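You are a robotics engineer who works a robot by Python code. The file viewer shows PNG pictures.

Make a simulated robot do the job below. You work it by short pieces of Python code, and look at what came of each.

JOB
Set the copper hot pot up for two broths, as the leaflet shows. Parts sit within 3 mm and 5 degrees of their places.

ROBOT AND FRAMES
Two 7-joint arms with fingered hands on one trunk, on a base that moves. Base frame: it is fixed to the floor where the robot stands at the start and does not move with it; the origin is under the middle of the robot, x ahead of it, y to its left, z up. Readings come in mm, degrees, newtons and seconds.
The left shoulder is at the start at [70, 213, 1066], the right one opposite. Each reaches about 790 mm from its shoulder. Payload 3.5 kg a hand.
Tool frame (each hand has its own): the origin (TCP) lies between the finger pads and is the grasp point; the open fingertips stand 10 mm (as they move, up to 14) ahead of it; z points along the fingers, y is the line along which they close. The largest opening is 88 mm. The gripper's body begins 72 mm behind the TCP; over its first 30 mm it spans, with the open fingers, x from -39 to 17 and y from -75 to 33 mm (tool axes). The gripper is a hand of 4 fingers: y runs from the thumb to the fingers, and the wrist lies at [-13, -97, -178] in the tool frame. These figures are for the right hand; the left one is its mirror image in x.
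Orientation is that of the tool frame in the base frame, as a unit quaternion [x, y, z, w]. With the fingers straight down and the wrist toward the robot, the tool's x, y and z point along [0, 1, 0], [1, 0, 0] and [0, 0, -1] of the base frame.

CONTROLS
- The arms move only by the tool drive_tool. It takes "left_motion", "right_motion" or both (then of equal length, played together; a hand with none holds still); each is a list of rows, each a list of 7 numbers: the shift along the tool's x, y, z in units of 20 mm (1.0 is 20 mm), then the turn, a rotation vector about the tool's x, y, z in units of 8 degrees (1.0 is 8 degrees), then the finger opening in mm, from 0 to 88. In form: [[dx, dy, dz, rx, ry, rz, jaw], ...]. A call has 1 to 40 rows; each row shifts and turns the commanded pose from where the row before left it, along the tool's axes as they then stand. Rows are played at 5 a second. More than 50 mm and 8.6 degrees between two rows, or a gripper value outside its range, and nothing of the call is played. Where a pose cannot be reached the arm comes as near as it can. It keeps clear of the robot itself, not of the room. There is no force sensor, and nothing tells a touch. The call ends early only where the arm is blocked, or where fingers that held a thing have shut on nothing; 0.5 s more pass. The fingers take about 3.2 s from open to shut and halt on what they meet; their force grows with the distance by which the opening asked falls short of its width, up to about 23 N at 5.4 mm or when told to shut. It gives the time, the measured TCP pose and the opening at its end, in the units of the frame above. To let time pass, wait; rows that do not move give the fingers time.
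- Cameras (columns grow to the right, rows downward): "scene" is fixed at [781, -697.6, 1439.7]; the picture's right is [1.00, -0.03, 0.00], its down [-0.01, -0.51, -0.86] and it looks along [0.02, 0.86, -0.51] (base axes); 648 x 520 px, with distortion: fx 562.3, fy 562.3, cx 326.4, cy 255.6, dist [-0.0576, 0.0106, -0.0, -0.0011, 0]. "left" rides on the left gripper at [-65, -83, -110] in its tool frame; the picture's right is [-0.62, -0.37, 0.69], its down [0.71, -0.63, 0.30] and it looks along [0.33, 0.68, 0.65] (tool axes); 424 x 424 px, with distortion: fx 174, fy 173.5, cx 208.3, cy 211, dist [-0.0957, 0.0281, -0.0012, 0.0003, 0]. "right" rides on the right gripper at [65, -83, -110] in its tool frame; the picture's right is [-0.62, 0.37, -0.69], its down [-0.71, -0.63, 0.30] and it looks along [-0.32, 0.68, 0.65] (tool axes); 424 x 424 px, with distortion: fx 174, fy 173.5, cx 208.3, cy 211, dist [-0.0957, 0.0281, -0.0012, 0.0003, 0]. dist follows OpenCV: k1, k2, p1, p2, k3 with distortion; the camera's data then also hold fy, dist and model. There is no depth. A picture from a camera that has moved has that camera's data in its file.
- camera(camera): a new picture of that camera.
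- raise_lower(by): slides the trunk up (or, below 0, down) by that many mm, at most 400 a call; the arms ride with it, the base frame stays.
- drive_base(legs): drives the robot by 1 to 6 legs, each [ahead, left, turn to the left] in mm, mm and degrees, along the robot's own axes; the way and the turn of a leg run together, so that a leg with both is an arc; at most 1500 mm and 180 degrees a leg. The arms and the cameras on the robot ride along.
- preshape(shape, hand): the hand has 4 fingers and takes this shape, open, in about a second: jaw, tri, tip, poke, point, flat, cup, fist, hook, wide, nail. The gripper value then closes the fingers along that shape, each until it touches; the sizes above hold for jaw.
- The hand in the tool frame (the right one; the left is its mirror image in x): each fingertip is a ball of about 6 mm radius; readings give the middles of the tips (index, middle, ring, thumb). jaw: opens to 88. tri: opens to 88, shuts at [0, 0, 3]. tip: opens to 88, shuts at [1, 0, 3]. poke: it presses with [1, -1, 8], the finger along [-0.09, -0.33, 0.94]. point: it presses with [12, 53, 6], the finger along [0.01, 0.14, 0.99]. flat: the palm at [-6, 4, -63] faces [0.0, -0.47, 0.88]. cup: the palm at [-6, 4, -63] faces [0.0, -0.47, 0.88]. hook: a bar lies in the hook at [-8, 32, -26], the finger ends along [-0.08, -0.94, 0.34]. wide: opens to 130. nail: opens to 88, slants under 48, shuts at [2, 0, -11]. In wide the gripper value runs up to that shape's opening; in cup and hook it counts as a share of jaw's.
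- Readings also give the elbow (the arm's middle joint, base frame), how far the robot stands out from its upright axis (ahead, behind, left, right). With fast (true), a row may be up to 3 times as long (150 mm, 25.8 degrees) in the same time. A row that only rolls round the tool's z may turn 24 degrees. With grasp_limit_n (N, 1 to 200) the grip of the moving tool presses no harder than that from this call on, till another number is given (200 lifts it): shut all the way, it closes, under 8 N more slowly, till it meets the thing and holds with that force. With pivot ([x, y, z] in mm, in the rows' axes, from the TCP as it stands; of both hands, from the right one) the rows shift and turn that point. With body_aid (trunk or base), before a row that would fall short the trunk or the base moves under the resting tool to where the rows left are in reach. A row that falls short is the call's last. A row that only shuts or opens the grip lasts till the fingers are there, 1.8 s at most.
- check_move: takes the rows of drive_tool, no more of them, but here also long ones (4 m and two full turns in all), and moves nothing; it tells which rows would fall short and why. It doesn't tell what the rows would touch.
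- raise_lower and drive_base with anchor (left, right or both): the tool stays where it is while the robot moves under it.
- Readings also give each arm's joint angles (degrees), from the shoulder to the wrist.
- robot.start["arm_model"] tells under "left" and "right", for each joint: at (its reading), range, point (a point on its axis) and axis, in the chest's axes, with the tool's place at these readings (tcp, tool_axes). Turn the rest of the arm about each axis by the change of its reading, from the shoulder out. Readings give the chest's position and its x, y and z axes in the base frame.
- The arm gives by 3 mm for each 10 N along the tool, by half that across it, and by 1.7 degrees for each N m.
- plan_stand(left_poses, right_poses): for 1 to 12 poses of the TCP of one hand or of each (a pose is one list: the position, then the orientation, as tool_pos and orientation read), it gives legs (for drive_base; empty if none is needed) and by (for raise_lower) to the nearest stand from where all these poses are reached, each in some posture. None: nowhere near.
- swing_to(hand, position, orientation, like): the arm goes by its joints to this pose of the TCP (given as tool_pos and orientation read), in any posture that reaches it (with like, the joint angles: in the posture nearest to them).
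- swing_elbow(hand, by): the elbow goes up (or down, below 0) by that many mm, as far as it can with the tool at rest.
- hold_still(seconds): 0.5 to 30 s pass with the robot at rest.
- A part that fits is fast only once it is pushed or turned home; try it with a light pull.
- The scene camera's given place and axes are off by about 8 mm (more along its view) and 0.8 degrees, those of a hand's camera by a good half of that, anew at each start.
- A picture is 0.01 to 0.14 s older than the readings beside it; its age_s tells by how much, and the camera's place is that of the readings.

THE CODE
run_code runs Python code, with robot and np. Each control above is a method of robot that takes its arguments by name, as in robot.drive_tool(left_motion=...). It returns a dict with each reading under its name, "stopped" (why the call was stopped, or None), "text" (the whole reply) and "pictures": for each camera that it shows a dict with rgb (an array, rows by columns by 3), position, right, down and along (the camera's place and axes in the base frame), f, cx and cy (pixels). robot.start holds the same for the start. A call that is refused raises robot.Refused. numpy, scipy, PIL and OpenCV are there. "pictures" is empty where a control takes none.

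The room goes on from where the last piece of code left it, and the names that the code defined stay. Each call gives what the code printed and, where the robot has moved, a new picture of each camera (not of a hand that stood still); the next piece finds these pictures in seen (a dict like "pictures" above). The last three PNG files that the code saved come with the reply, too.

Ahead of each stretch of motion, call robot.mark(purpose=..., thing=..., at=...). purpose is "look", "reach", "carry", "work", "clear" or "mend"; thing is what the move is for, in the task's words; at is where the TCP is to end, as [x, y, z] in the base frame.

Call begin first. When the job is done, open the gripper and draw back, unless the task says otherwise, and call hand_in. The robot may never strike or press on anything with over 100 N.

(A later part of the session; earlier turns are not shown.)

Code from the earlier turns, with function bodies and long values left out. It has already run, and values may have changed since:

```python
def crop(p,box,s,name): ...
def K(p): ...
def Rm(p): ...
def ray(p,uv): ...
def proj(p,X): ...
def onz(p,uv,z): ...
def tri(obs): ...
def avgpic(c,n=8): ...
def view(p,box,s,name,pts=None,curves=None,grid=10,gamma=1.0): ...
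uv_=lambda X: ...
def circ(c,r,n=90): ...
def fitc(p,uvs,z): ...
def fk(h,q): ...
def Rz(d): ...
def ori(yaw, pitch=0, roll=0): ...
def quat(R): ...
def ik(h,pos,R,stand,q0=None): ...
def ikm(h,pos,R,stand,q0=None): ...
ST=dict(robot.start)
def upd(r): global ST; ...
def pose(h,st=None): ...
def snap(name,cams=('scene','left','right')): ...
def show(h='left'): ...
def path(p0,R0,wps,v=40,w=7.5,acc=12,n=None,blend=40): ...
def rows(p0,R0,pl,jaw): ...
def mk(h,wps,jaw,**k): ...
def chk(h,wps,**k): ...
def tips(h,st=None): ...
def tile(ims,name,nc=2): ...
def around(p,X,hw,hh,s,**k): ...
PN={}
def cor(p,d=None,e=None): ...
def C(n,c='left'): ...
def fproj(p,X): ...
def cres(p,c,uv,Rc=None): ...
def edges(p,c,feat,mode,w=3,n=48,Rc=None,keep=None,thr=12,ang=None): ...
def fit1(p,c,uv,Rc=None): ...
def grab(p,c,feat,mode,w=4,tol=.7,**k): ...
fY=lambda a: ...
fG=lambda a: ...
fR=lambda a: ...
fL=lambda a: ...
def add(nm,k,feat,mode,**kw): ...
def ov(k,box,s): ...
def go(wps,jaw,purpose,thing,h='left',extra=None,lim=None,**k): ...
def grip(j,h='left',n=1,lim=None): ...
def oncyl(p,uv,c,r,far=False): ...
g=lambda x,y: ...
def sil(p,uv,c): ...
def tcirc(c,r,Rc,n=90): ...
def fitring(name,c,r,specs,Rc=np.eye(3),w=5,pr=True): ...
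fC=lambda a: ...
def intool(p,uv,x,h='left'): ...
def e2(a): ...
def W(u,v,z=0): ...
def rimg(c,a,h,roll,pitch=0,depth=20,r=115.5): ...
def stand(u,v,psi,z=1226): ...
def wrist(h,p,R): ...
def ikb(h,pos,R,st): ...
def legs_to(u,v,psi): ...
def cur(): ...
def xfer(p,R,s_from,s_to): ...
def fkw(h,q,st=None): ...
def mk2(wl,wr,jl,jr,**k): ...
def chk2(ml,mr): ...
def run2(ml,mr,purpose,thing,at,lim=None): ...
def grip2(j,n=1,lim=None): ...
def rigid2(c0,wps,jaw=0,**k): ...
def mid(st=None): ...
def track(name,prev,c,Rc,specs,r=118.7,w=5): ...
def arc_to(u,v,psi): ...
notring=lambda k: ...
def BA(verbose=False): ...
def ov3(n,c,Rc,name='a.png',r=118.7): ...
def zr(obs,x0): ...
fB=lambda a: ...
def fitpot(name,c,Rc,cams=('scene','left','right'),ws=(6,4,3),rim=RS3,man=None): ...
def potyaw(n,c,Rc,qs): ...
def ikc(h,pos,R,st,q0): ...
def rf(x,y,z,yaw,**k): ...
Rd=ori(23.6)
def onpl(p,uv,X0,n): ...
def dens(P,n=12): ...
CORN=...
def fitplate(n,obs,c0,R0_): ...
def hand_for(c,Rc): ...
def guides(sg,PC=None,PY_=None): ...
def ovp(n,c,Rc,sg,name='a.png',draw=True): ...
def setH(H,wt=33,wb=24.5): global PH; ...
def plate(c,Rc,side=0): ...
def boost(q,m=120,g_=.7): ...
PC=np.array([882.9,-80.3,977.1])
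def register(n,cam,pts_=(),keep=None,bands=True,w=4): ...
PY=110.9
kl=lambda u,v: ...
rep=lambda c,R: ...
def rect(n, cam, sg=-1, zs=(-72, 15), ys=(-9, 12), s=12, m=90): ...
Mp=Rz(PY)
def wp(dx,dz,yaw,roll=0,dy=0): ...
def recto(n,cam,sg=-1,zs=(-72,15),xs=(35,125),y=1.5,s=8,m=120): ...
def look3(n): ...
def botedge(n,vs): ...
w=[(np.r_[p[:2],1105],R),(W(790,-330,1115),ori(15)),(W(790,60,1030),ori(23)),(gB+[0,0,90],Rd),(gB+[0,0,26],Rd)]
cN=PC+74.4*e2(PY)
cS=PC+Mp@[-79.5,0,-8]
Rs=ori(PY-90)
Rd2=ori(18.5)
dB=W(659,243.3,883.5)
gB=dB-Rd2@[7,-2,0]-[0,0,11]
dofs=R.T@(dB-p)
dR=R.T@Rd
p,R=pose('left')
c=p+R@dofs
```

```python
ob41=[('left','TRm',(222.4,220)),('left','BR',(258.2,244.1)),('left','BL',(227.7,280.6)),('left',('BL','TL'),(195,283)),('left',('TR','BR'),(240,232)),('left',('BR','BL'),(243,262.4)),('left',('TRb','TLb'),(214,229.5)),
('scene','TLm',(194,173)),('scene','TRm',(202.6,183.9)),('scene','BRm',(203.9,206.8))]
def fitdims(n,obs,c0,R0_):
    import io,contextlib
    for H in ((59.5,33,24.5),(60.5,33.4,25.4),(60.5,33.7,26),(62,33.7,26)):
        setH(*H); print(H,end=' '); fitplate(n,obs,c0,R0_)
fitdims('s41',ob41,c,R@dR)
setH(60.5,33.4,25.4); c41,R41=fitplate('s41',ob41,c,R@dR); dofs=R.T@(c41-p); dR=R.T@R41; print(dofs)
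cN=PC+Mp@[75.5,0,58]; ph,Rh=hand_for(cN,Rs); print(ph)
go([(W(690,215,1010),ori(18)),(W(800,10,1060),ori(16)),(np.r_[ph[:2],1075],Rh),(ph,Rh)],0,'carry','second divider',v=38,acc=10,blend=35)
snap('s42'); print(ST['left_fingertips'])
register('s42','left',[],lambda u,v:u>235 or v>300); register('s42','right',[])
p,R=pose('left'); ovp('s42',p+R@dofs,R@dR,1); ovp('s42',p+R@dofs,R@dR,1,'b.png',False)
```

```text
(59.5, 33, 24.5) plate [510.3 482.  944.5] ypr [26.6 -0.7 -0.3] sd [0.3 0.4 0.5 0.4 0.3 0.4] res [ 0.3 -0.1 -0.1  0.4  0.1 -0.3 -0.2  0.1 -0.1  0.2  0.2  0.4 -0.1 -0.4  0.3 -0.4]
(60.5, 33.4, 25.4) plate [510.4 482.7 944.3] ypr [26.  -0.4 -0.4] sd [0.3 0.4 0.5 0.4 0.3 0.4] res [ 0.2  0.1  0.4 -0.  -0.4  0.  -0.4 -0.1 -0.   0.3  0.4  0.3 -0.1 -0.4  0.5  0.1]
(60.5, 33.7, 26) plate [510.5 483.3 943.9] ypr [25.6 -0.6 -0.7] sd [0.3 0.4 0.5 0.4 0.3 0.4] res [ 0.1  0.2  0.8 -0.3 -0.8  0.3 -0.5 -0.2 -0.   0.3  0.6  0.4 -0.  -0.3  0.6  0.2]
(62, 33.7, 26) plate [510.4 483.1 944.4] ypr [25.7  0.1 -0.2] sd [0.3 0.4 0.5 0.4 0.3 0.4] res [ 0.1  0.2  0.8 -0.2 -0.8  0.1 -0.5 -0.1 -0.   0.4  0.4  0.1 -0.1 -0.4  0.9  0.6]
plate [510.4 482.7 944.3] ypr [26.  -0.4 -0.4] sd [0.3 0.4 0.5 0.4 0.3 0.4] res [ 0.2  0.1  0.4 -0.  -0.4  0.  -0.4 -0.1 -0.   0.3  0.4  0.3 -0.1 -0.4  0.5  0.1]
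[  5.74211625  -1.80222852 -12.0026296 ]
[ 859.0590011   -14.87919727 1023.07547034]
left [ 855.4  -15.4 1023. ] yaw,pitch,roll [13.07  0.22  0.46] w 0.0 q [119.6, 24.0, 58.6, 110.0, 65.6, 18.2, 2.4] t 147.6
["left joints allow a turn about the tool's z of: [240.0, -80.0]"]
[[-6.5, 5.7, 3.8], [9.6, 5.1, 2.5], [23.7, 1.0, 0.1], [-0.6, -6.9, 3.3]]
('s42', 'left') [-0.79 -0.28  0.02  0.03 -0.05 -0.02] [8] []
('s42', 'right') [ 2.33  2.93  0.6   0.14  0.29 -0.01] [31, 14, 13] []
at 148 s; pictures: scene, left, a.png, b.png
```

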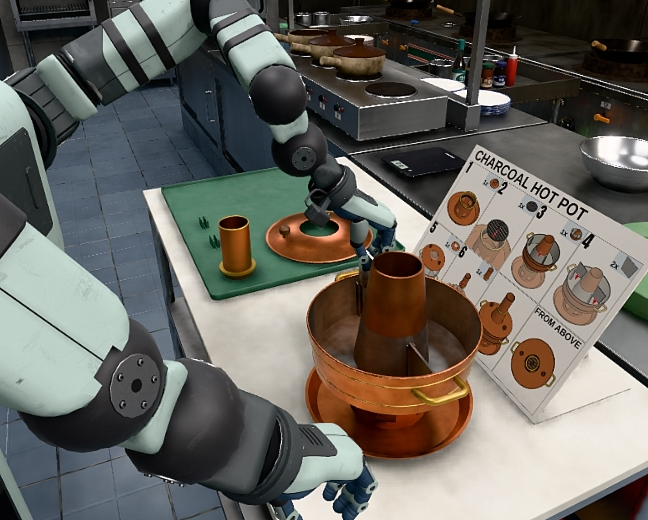

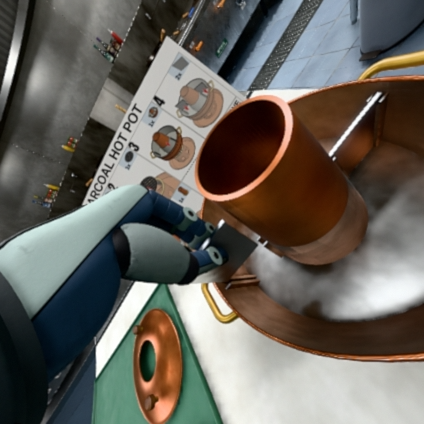

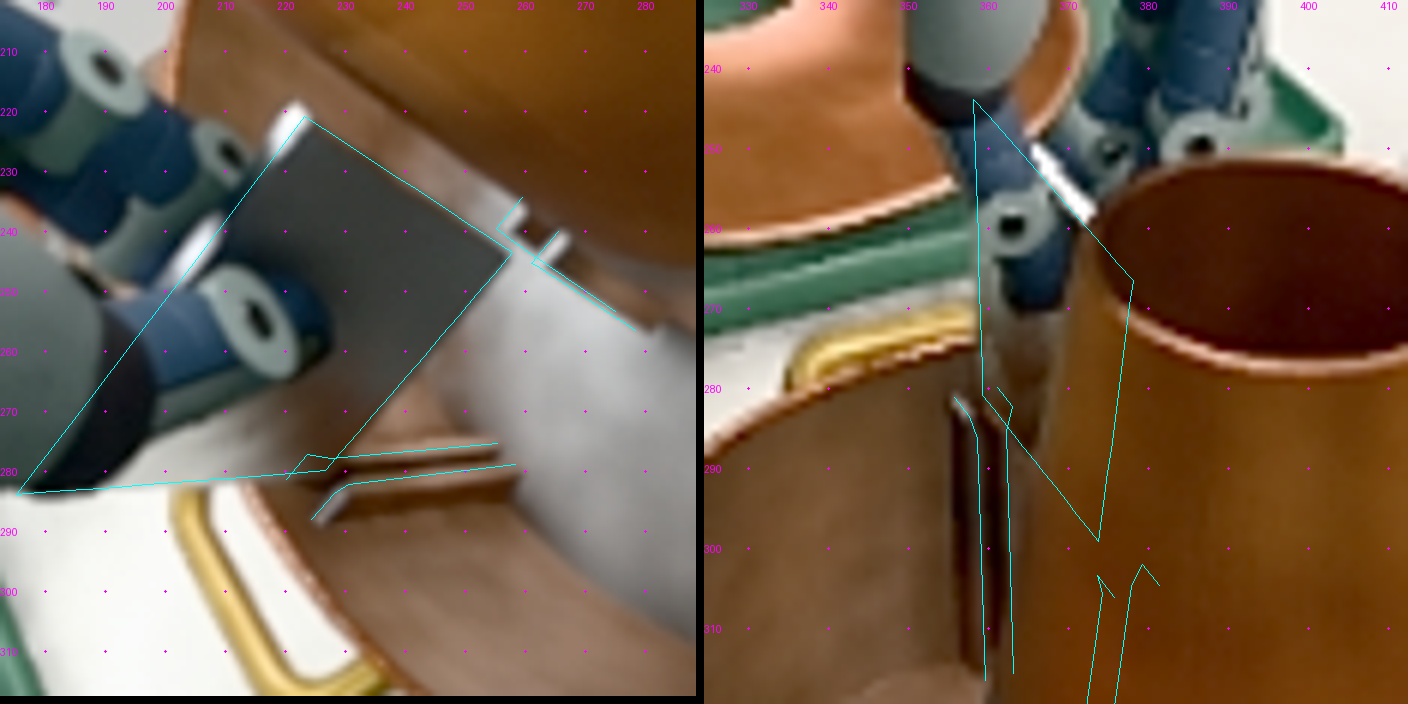

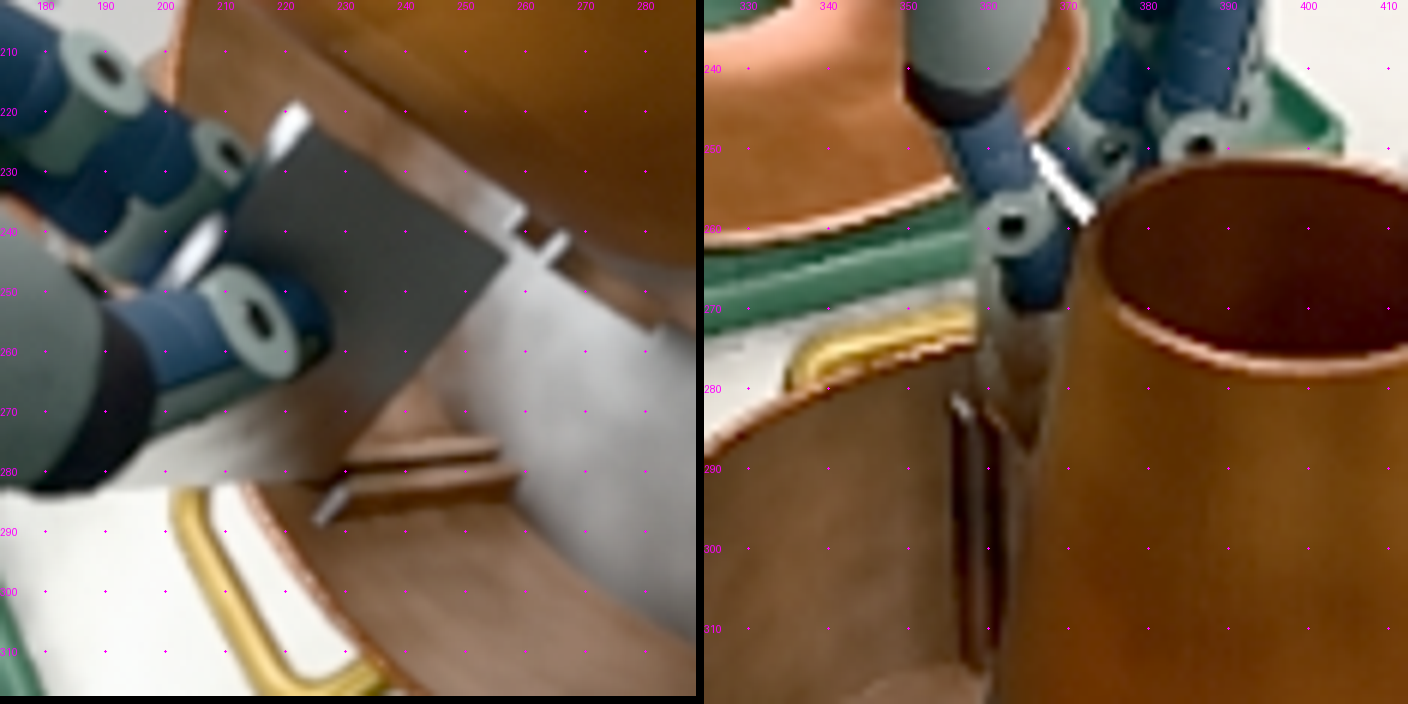

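```python
import inspect
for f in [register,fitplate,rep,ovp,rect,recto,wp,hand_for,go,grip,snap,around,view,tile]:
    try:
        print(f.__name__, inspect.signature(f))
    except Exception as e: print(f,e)
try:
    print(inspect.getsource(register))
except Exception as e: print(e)
print(pose('left'))
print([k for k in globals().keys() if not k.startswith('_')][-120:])
```

```text
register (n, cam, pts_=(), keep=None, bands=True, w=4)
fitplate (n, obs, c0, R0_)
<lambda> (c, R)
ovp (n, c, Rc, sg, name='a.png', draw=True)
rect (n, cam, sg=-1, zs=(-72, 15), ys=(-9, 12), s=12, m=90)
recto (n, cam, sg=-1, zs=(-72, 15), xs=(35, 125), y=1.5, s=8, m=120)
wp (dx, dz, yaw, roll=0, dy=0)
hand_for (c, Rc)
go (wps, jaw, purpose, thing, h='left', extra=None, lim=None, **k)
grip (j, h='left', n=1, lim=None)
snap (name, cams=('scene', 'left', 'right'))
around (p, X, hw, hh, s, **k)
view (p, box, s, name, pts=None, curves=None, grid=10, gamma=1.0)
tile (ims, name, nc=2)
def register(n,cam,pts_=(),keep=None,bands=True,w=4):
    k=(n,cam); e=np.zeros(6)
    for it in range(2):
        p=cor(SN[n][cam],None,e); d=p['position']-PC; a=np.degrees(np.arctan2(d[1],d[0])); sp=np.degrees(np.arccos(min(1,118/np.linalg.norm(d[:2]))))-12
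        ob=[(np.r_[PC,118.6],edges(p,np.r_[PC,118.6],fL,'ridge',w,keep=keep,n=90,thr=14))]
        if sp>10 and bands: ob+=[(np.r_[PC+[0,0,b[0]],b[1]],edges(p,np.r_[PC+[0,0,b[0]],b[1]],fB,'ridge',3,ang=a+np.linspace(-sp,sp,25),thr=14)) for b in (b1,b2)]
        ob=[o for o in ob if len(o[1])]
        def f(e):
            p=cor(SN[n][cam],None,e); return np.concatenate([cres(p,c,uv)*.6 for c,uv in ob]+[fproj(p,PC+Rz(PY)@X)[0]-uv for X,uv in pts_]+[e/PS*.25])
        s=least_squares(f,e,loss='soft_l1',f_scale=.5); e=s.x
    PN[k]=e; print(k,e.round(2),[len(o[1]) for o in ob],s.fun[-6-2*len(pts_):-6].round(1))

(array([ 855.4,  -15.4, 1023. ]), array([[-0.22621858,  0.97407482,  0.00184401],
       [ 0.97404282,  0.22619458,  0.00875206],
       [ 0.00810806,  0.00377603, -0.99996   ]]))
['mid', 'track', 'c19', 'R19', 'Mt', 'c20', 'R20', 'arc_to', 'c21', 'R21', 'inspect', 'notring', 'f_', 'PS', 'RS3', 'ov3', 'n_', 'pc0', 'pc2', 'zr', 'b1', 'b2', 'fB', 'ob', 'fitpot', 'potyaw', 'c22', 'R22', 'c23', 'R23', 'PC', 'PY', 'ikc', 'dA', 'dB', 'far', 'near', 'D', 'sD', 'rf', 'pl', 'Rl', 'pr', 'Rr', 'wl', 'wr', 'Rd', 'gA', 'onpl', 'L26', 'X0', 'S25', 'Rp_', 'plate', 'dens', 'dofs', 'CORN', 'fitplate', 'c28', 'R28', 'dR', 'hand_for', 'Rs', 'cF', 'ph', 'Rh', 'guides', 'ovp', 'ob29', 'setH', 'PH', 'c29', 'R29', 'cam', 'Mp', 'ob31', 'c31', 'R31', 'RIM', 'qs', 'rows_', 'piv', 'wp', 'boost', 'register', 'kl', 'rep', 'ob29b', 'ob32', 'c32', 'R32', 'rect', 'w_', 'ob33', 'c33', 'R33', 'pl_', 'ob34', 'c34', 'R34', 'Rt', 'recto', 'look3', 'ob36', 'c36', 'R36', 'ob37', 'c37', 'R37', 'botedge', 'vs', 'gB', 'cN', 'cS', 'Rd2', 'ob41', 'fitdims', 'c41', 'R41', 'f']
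at 148 s; pictures: none, as the robot has not moved
```

```python
print(CORN)
register('s42','left',[(np.array([48,4.7,-10.5]),np.array([265,243])),(np.array([111.5,4.7,-10.5]),np.array([227.5,285.7])),(np.array([100.5,-3.5,-68]),np.array([255.5,275.5])),(np.array([100.5,3.5,-68]),np.array([259,279.8]))],keep=kl)
p,R=pose('left')
c0=p+R@dofs; R0=R@dR
print(rep(c0,R0))
ovp('s42',c0,R0,1,'a.png')
view(C('s42','left'),(150,150,380,380),4,'b.png')
```

```text
{'TR': [-33.4, -1.5, 0], 'BR': [-25.4, -1.5, 60.5], 'BL': [25.4, -1.5, 60.5], 'TL': [33.4, -1.5, 0], 'TRm': [-33.4, 0, 0], 'TLm': [33.4, 0, 0], 'BRm': [-25.4, 0, 60.5], 'BLm': [25.4, 0, 60.5], 'TRb': [-33.4, 1.5, 0], 'BRb': [-25.4, 1.5, 60.5], 'TLb': [33.4, 1.5, 0]}
('s42', 'left') [-0.43  0.34  0.97  0.04  0.   -0.08] [7] [-0.2 -0.6 -0.2  0.4  0.2 -0.1  0.  -0.3]
[[42.9, 3.8, 57.8], [51.1, 3.6, -2.6], [101.9, 3.3, -2.5], [109.7, 3.4, 58.1]]
None
at 148 s; pictures: a.png, b.png
```

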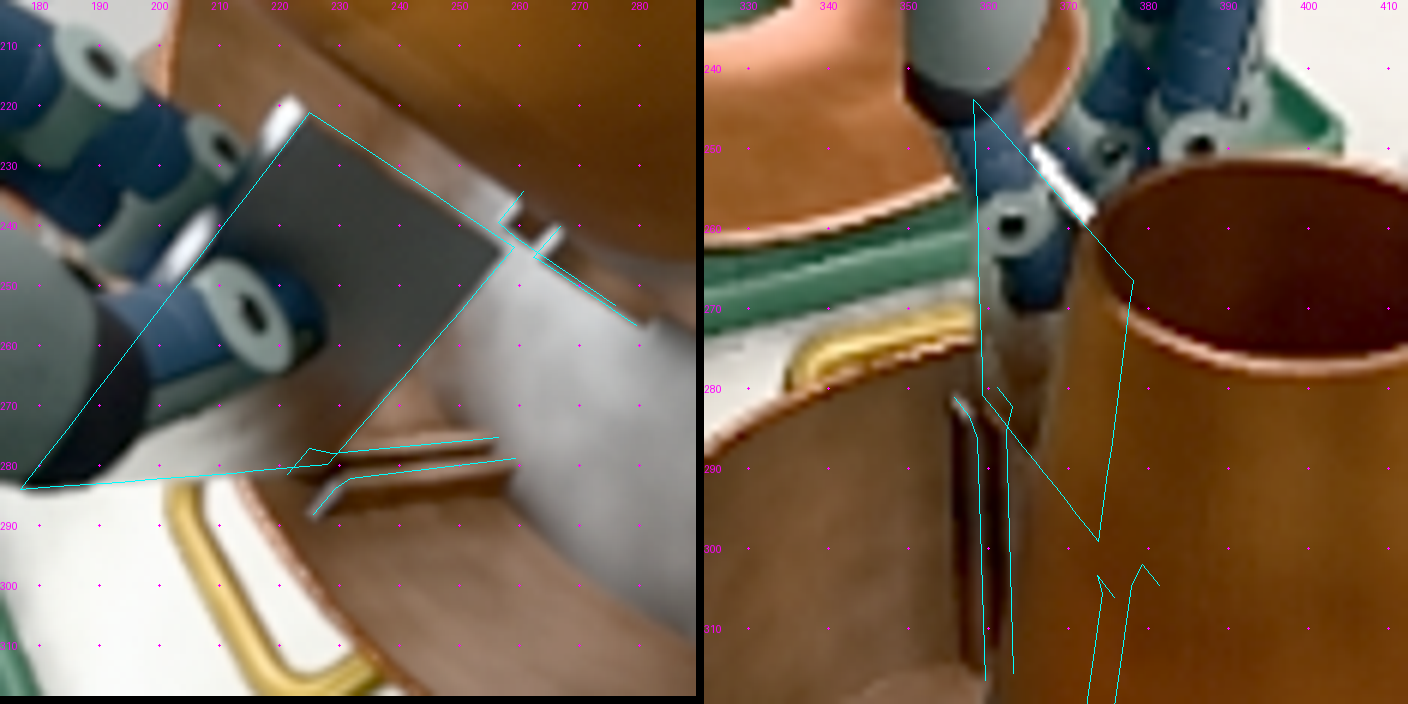

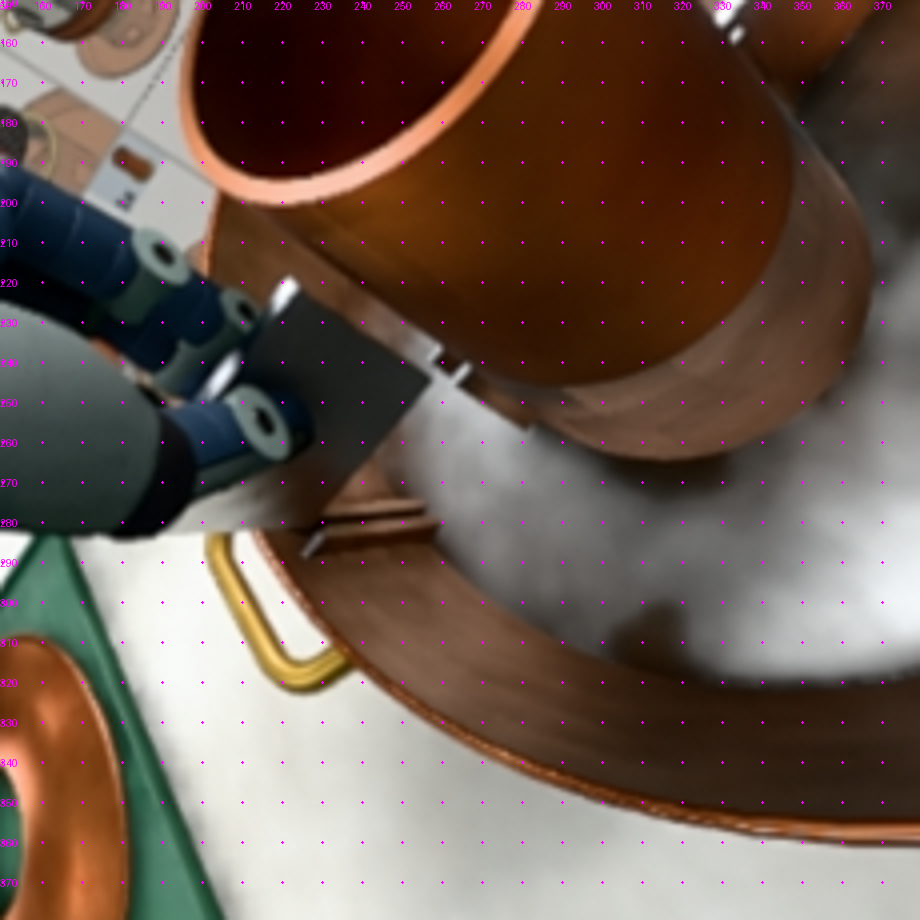

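```python
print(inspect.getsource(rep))
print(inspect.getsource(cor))
ob42=[('left','TRm',(222.7,219.5)),('left','BR',(257.3,244.2)),('left',('BL','TL'),(200,282.7)),('left',('BR','BL'),(243,262)),('left',('TR','BR'),(240,232)),('left',('TRb','TLb'),(214,229.5)),
('scene',('TLm','TRm'),(366,250)),('scene',('TLm','TRm'),(372.5,258.5)),('scene',('TL','BL'),(358.3,272)),('scene',('BR','BL'),(365,287.5))]
c42,R42=fitplate('s42',ob42,c0,R0)
print(rep(c42,R42))
print(PN.get(('s42','scene')))
ovp('s42',c42,R42,1,'a.png')
p_=C('s42','left')
cv=[circ(np.r_[PC,118.6]) ] if True else None
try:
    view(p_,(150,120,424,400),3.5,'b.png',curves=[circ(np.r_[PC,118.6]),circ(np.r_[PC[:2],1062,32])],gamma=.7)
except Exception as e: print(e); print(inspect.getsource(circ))
```

```text
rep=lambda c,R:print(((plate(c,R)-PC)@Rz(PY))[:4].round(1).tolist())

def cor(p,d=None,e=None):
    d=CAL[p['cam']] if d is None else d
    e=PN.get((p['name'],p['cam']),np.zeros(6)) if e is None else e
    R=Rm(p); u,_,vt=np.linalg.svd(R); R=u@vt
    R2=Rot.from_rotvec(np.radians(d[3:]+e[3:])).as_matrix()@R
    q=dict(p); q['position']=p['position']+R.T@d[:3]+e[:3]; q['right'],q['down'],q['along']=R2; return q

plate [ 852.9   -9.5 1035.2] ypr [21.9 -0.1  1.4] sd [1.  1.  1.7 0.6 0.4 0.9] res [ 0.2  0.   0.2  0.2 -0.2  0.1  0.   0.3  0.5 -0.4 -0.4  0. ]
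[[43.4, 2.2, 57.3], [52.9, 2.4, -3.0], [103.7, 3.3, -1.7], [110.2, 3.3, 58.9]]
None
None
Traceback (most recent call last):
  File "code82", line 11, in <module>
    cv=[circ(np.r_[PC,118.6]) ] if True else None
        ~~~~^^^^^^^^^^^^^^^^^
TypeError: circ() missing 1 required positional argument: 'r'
at 148 s; pictures: a.png
```

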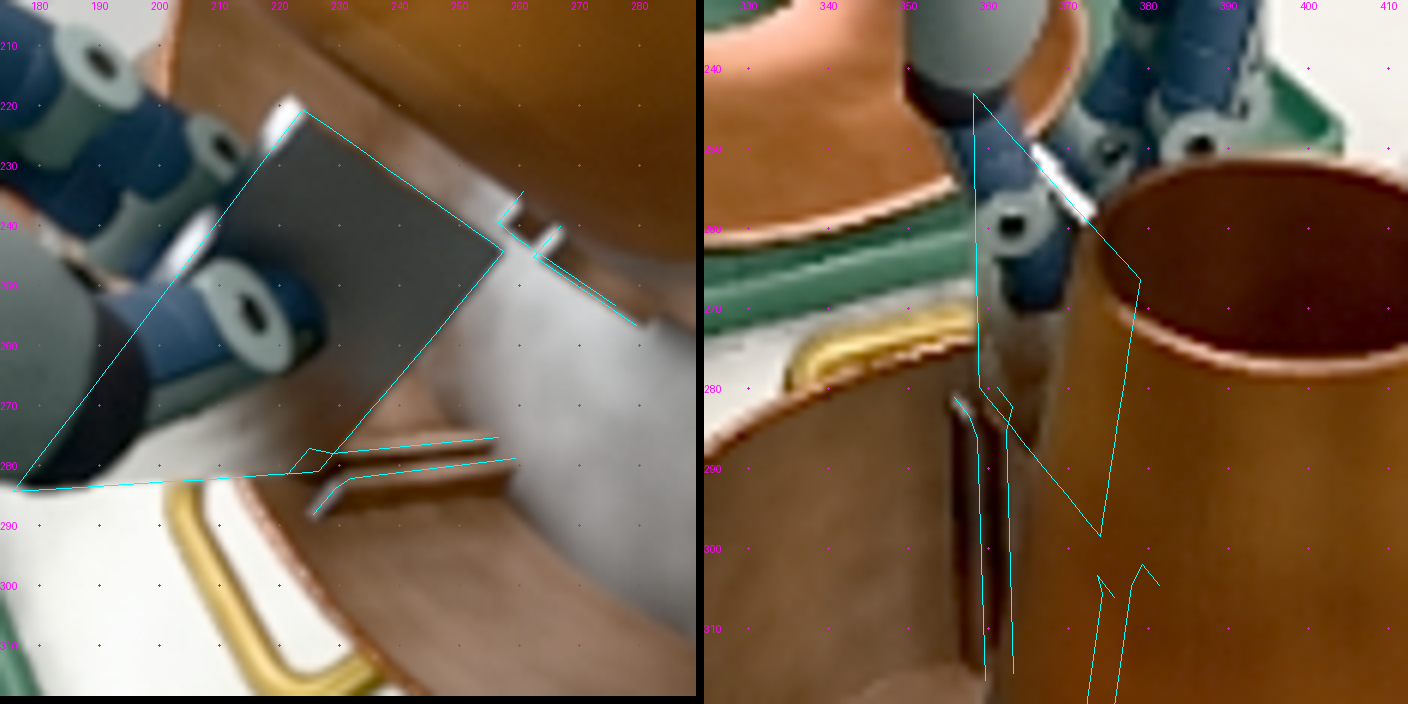

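```python
p,R=pose('left'); piv=c42.copy()
go([wp(-2.0,-4,0,0,-3.2),wp(-2.4,-11,0,0,-3.2)],0,'carry','divider',v=25)
snap('s43',('scene','left'))
p,R=pose('left'); c0=p+R@dofs; R0=R@dR; rep(c0,R0)
PN[('s43','left')]=PN[('s42','left')]
ovp('s43',c0,R0,1,'a.png'); ovp('s43',c0,R0,1,'b.png',draw=False)
tile([view(C('s43'),(240,222,290,272),14,None,gamma=.7,grid=5),view(C('s43'),(212,255,262,305),14,None,gamma=.7,grid=5)],'c.png')
```

```text
left [ 860.3  -18.  1010.4] yaw,pitch,roll [13.07  0.22  0.46] w 0.0 q [117.2, 23.7, 59.0, 108.4, 65.4, 19.8, 1.5] t 148.6
["left joints allow a turn about the tool's z of: [240.0, -80.0]"]
[[38.7, 0.2, 45.2], [46.9, -0.1, -15.2], [97.7, -0.4, -15.1], [105.5, -0.3, 45.5]]
at 149 s; pictures: scene, left, a.png, b.png, c.png
```

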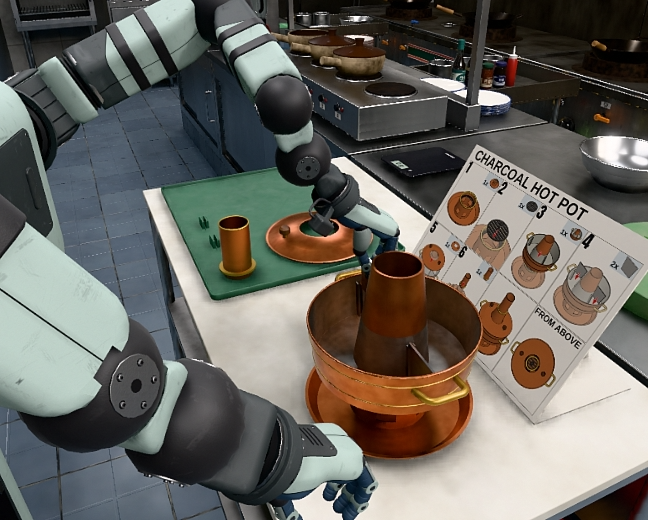

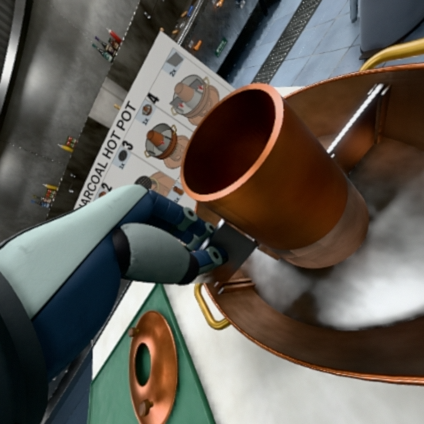

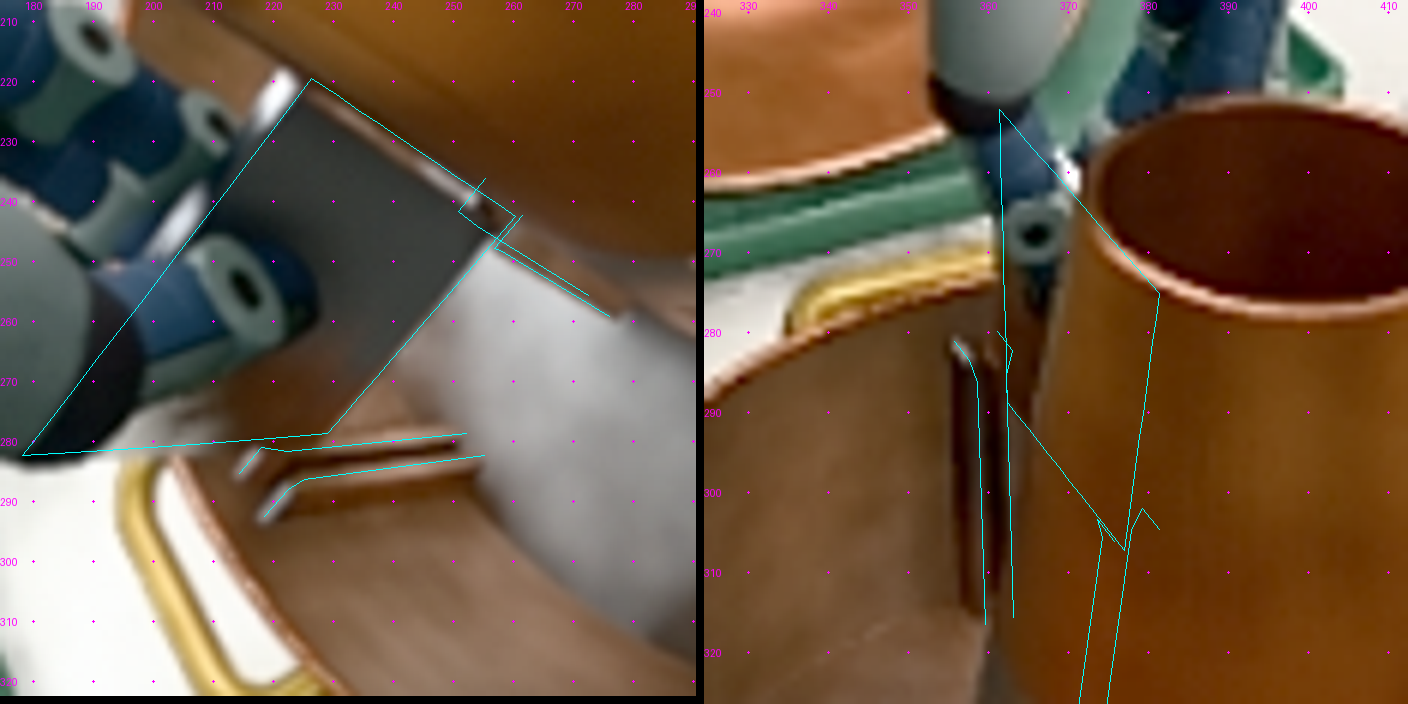

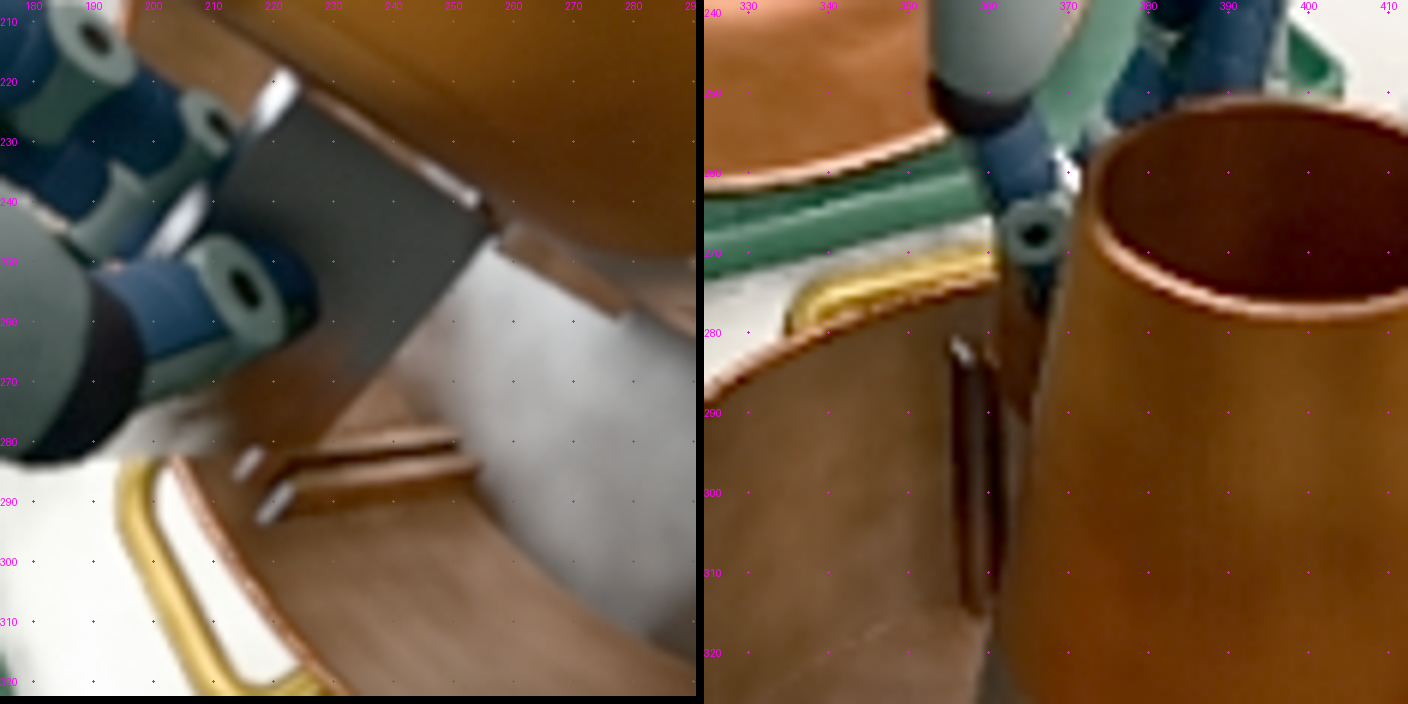

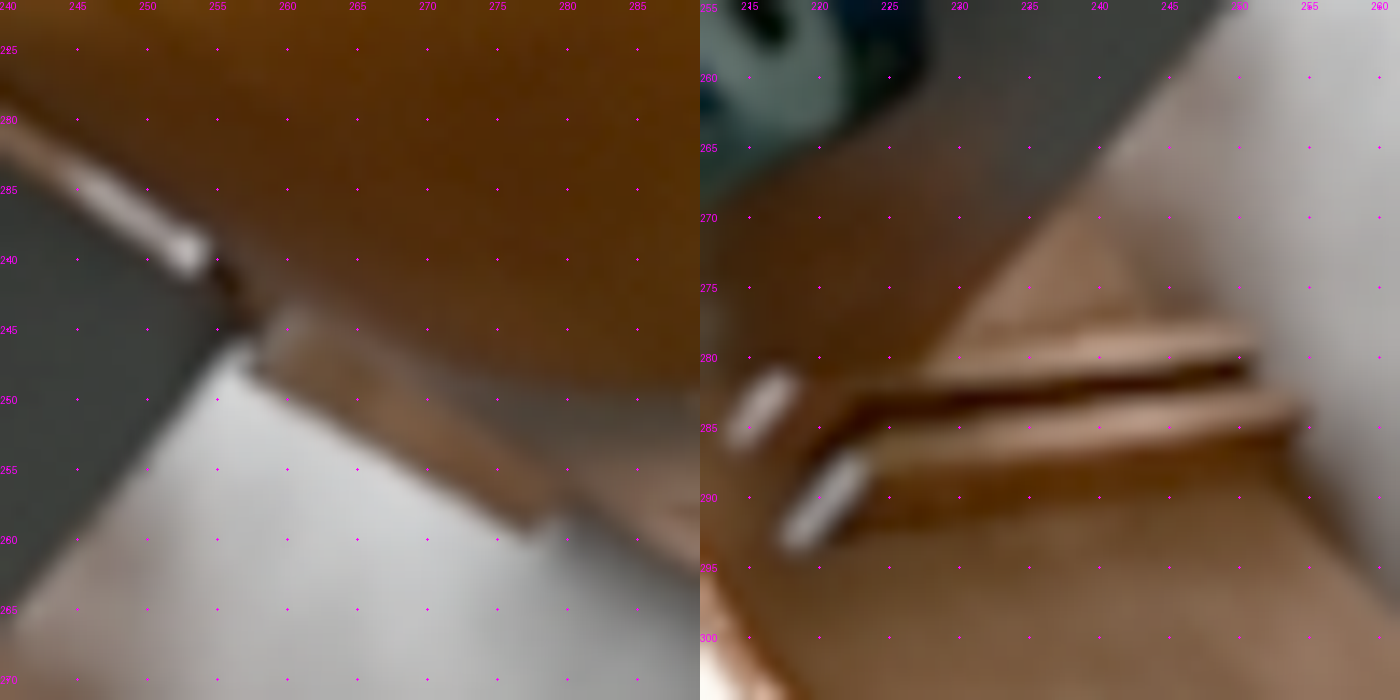

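```python
A=lambda *a:np.array(a,float)
kl2=lambda u,v:(u>215 and v>290) or u>330
register('s43','left',[(A(111.5,4.7,-10.5),A(220.2,290.3)),(A(111.5,-4.7,-10.5),A(215.8,283.8)),(A(100.5,-3.3,-68),A(251,279)),(A(100.5,3.3,-68),A(254,283.3))],keep=kl2)
ob43=[('left','TRm',(222.7,219.5)),('left','BR',(257.3,244.2)),('left',('BL','TL'),(200,282.7)),('left',('BL','TL'),(226,281.3)),('left',('BR','BL'),(243,262.2)),('left',('TR','BR'),(240,232.7)),('left',('TRb','TLb'),(214,229.5)),
('scene',('TLm','TRm'),(370,260)),('scene',('TL','BL'),(361,272)),('scene',('BR','BL'),(364.5,290.5))]
c43,R43=fitplate('s43',ob43,c0,R0); rep(c43,R43)
def camrel(n0,c,Rc,n1,cam='left'):
    a,b=C(n0,cam),C(n1,cam); M=Rm(b).T@Rm(a); return b['position']+M@(c-a['position']),M@Rc
rep(*camrel('s42',c42,R42,'s43')); rep(*camrel('s41',c41,R41,'s43'))
print((C('s43')['position']-PC)@Mp,(C('s42')['position']-PC)@Mp)
tile([view(C('s43','scene'),(345,255,385,305),16,None,gamma=.6,grid=5),view(C('s43','scene'),(345,255,385,305),16,None,gamma=.6,grid=5,curves=[dens(plate(c43,R43,-1.5))]+guides(1))],'c.png')
ovp('s43',c43,R43,1,'a.png')
```

```text
('s43', 'left') [-0.57  0.1   0.92 -0.03 -0.04 -0.1 ] [5] [-0.2  0.3 -0.2 -0.4  0.1 -0.   0.4 -0.2]
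plate [ 857.1  -10.9 1022.7] ypr [21.9  0.   1.4] sd [0.9 0.9 1.6 0.5 0.4 0.8] res [ 0.1  0.2  0.   0.3 -0.2  0.1  0.3 -0.4  0.3  0.1 -0.2 -0.3]
[[40.6, -1.3, 44.8], [50.1, -1.1, -15.5], [100.9, -0.2, -14.3], [107.4, -0.1, 46.4]]
[[40.4, -0.9, 45.2], [49.9, -0.9, -15.1], [100.6, 0.0, -13.9], [107.1, 0.2, 46.8]]
[[40.1, 1.2, 47.4], [48.3, 1.0, -13.0], [99.1, 0.7, -12.9], [106.9, 0.9, 47.6]]
[ 12.13354333  82.48769892 137.70789195] [ 15.18438429  85.3611167  150.03990635]
at 149 s; pictures: c.png, a.png
```

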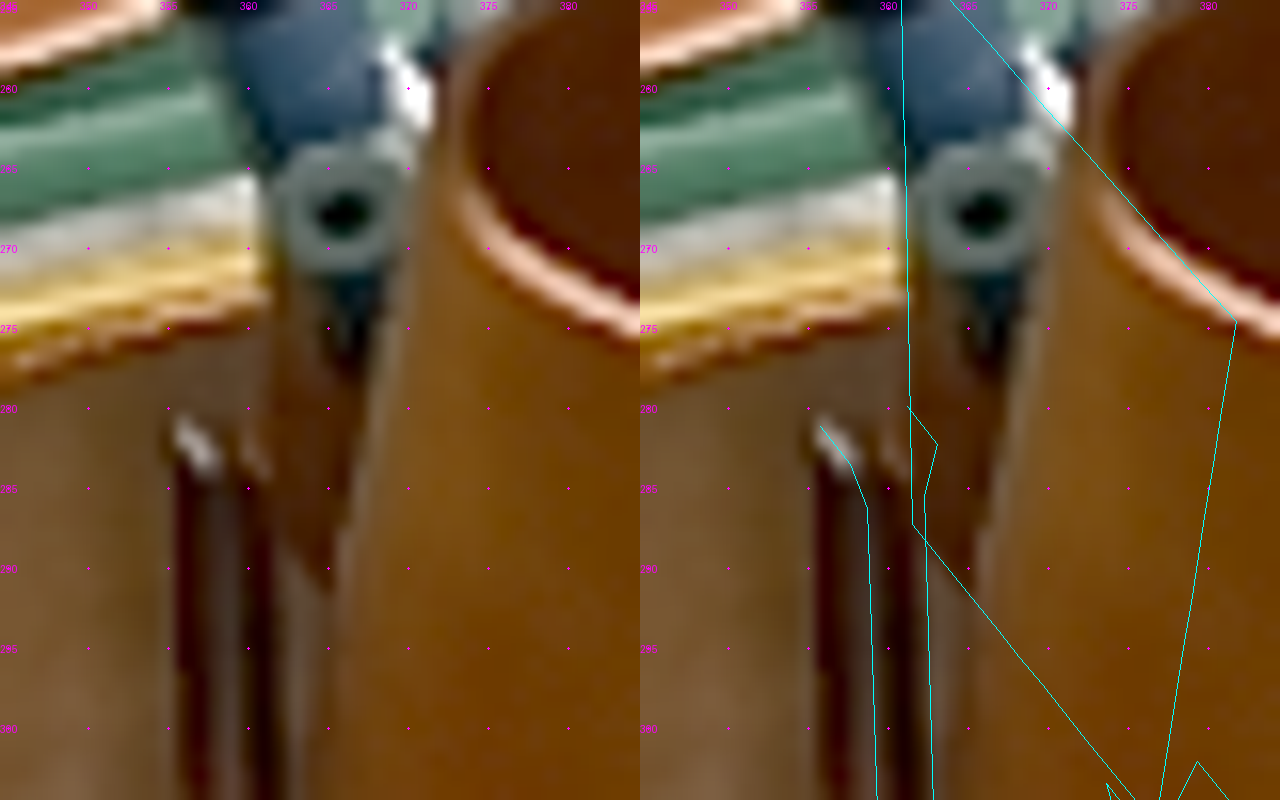

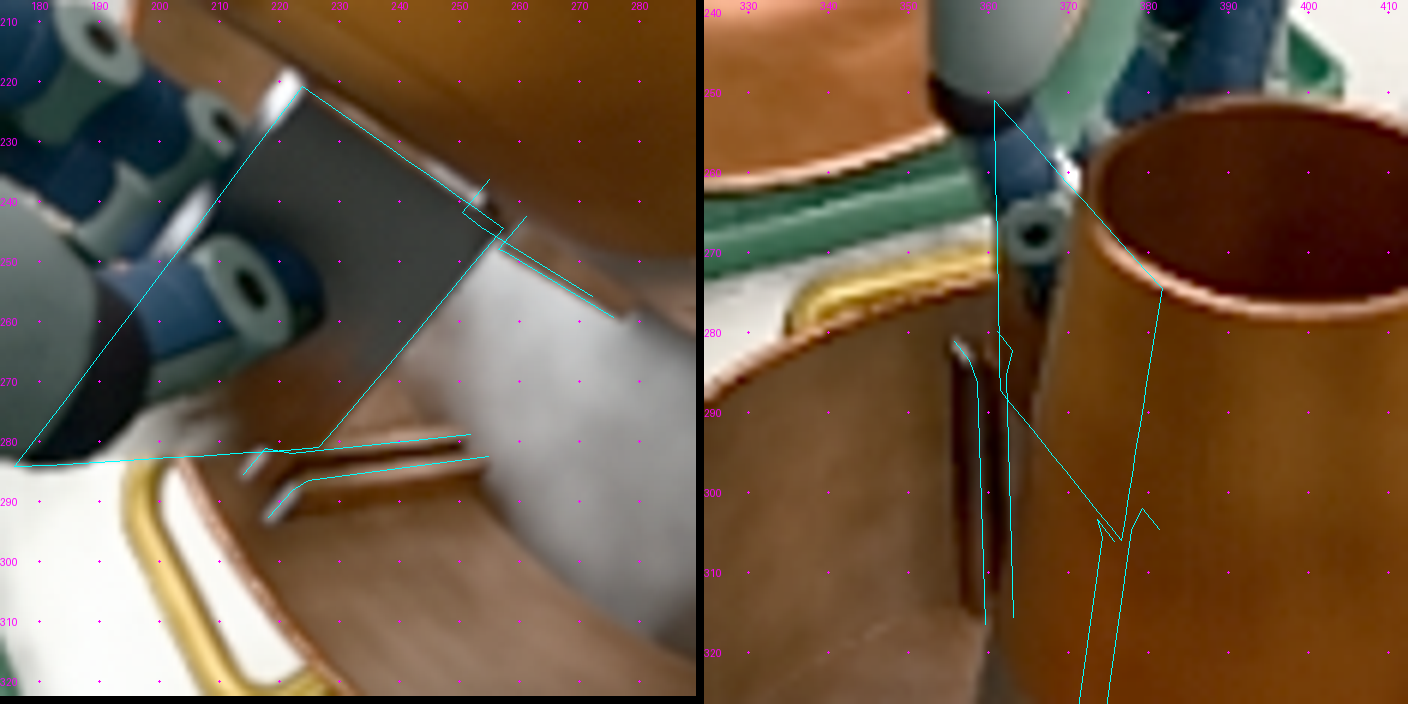

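```python
p,R=pose('left'); piv=c43.copy()
go([wp(2.8,-24,0,0,0.1)],0,'carry','divider',v=25)
snap('s44',('scene','left'))
PN[('s44','left')]=PN[('s43','left')]
c0,R0=camrel('s43',c43,R43,'s44'); rep(c0,R0)
ovp('s44',c0,R0,1,'a.png'); ovp('s44',c0,R0,1,'b.png',draw=False)
tile([view(C('s44'),(225,222,275,272),14,None,gamma=.7,grid=5),view(C('s44'),(190,260,250,310),12,None,gamma=.7,grid=5),view(C('s44','scene'),(345,275,385,320),15,None,gamma=.6,grid=5)],'c.png')
```

```text
left [859.3 -14.1 986. ] yaw,pitch,roll [13.07  0.22  0.46] w 0.0 q [114.6, 23.6, 57.1, 108.4, 63.1, 22.9, 1.4] t 149.7
["left joints allow a turn about the tool's z of: [240.0, -90.0]"]
[[44.3, -0.5, 20.4], [53.8, -0.3, -39.9], [104.5, 0.5, -38.6], [111.0, 0.6, 22.1]]
at 150 s; pictures: scene, left, a.png, b.png, c.png
```

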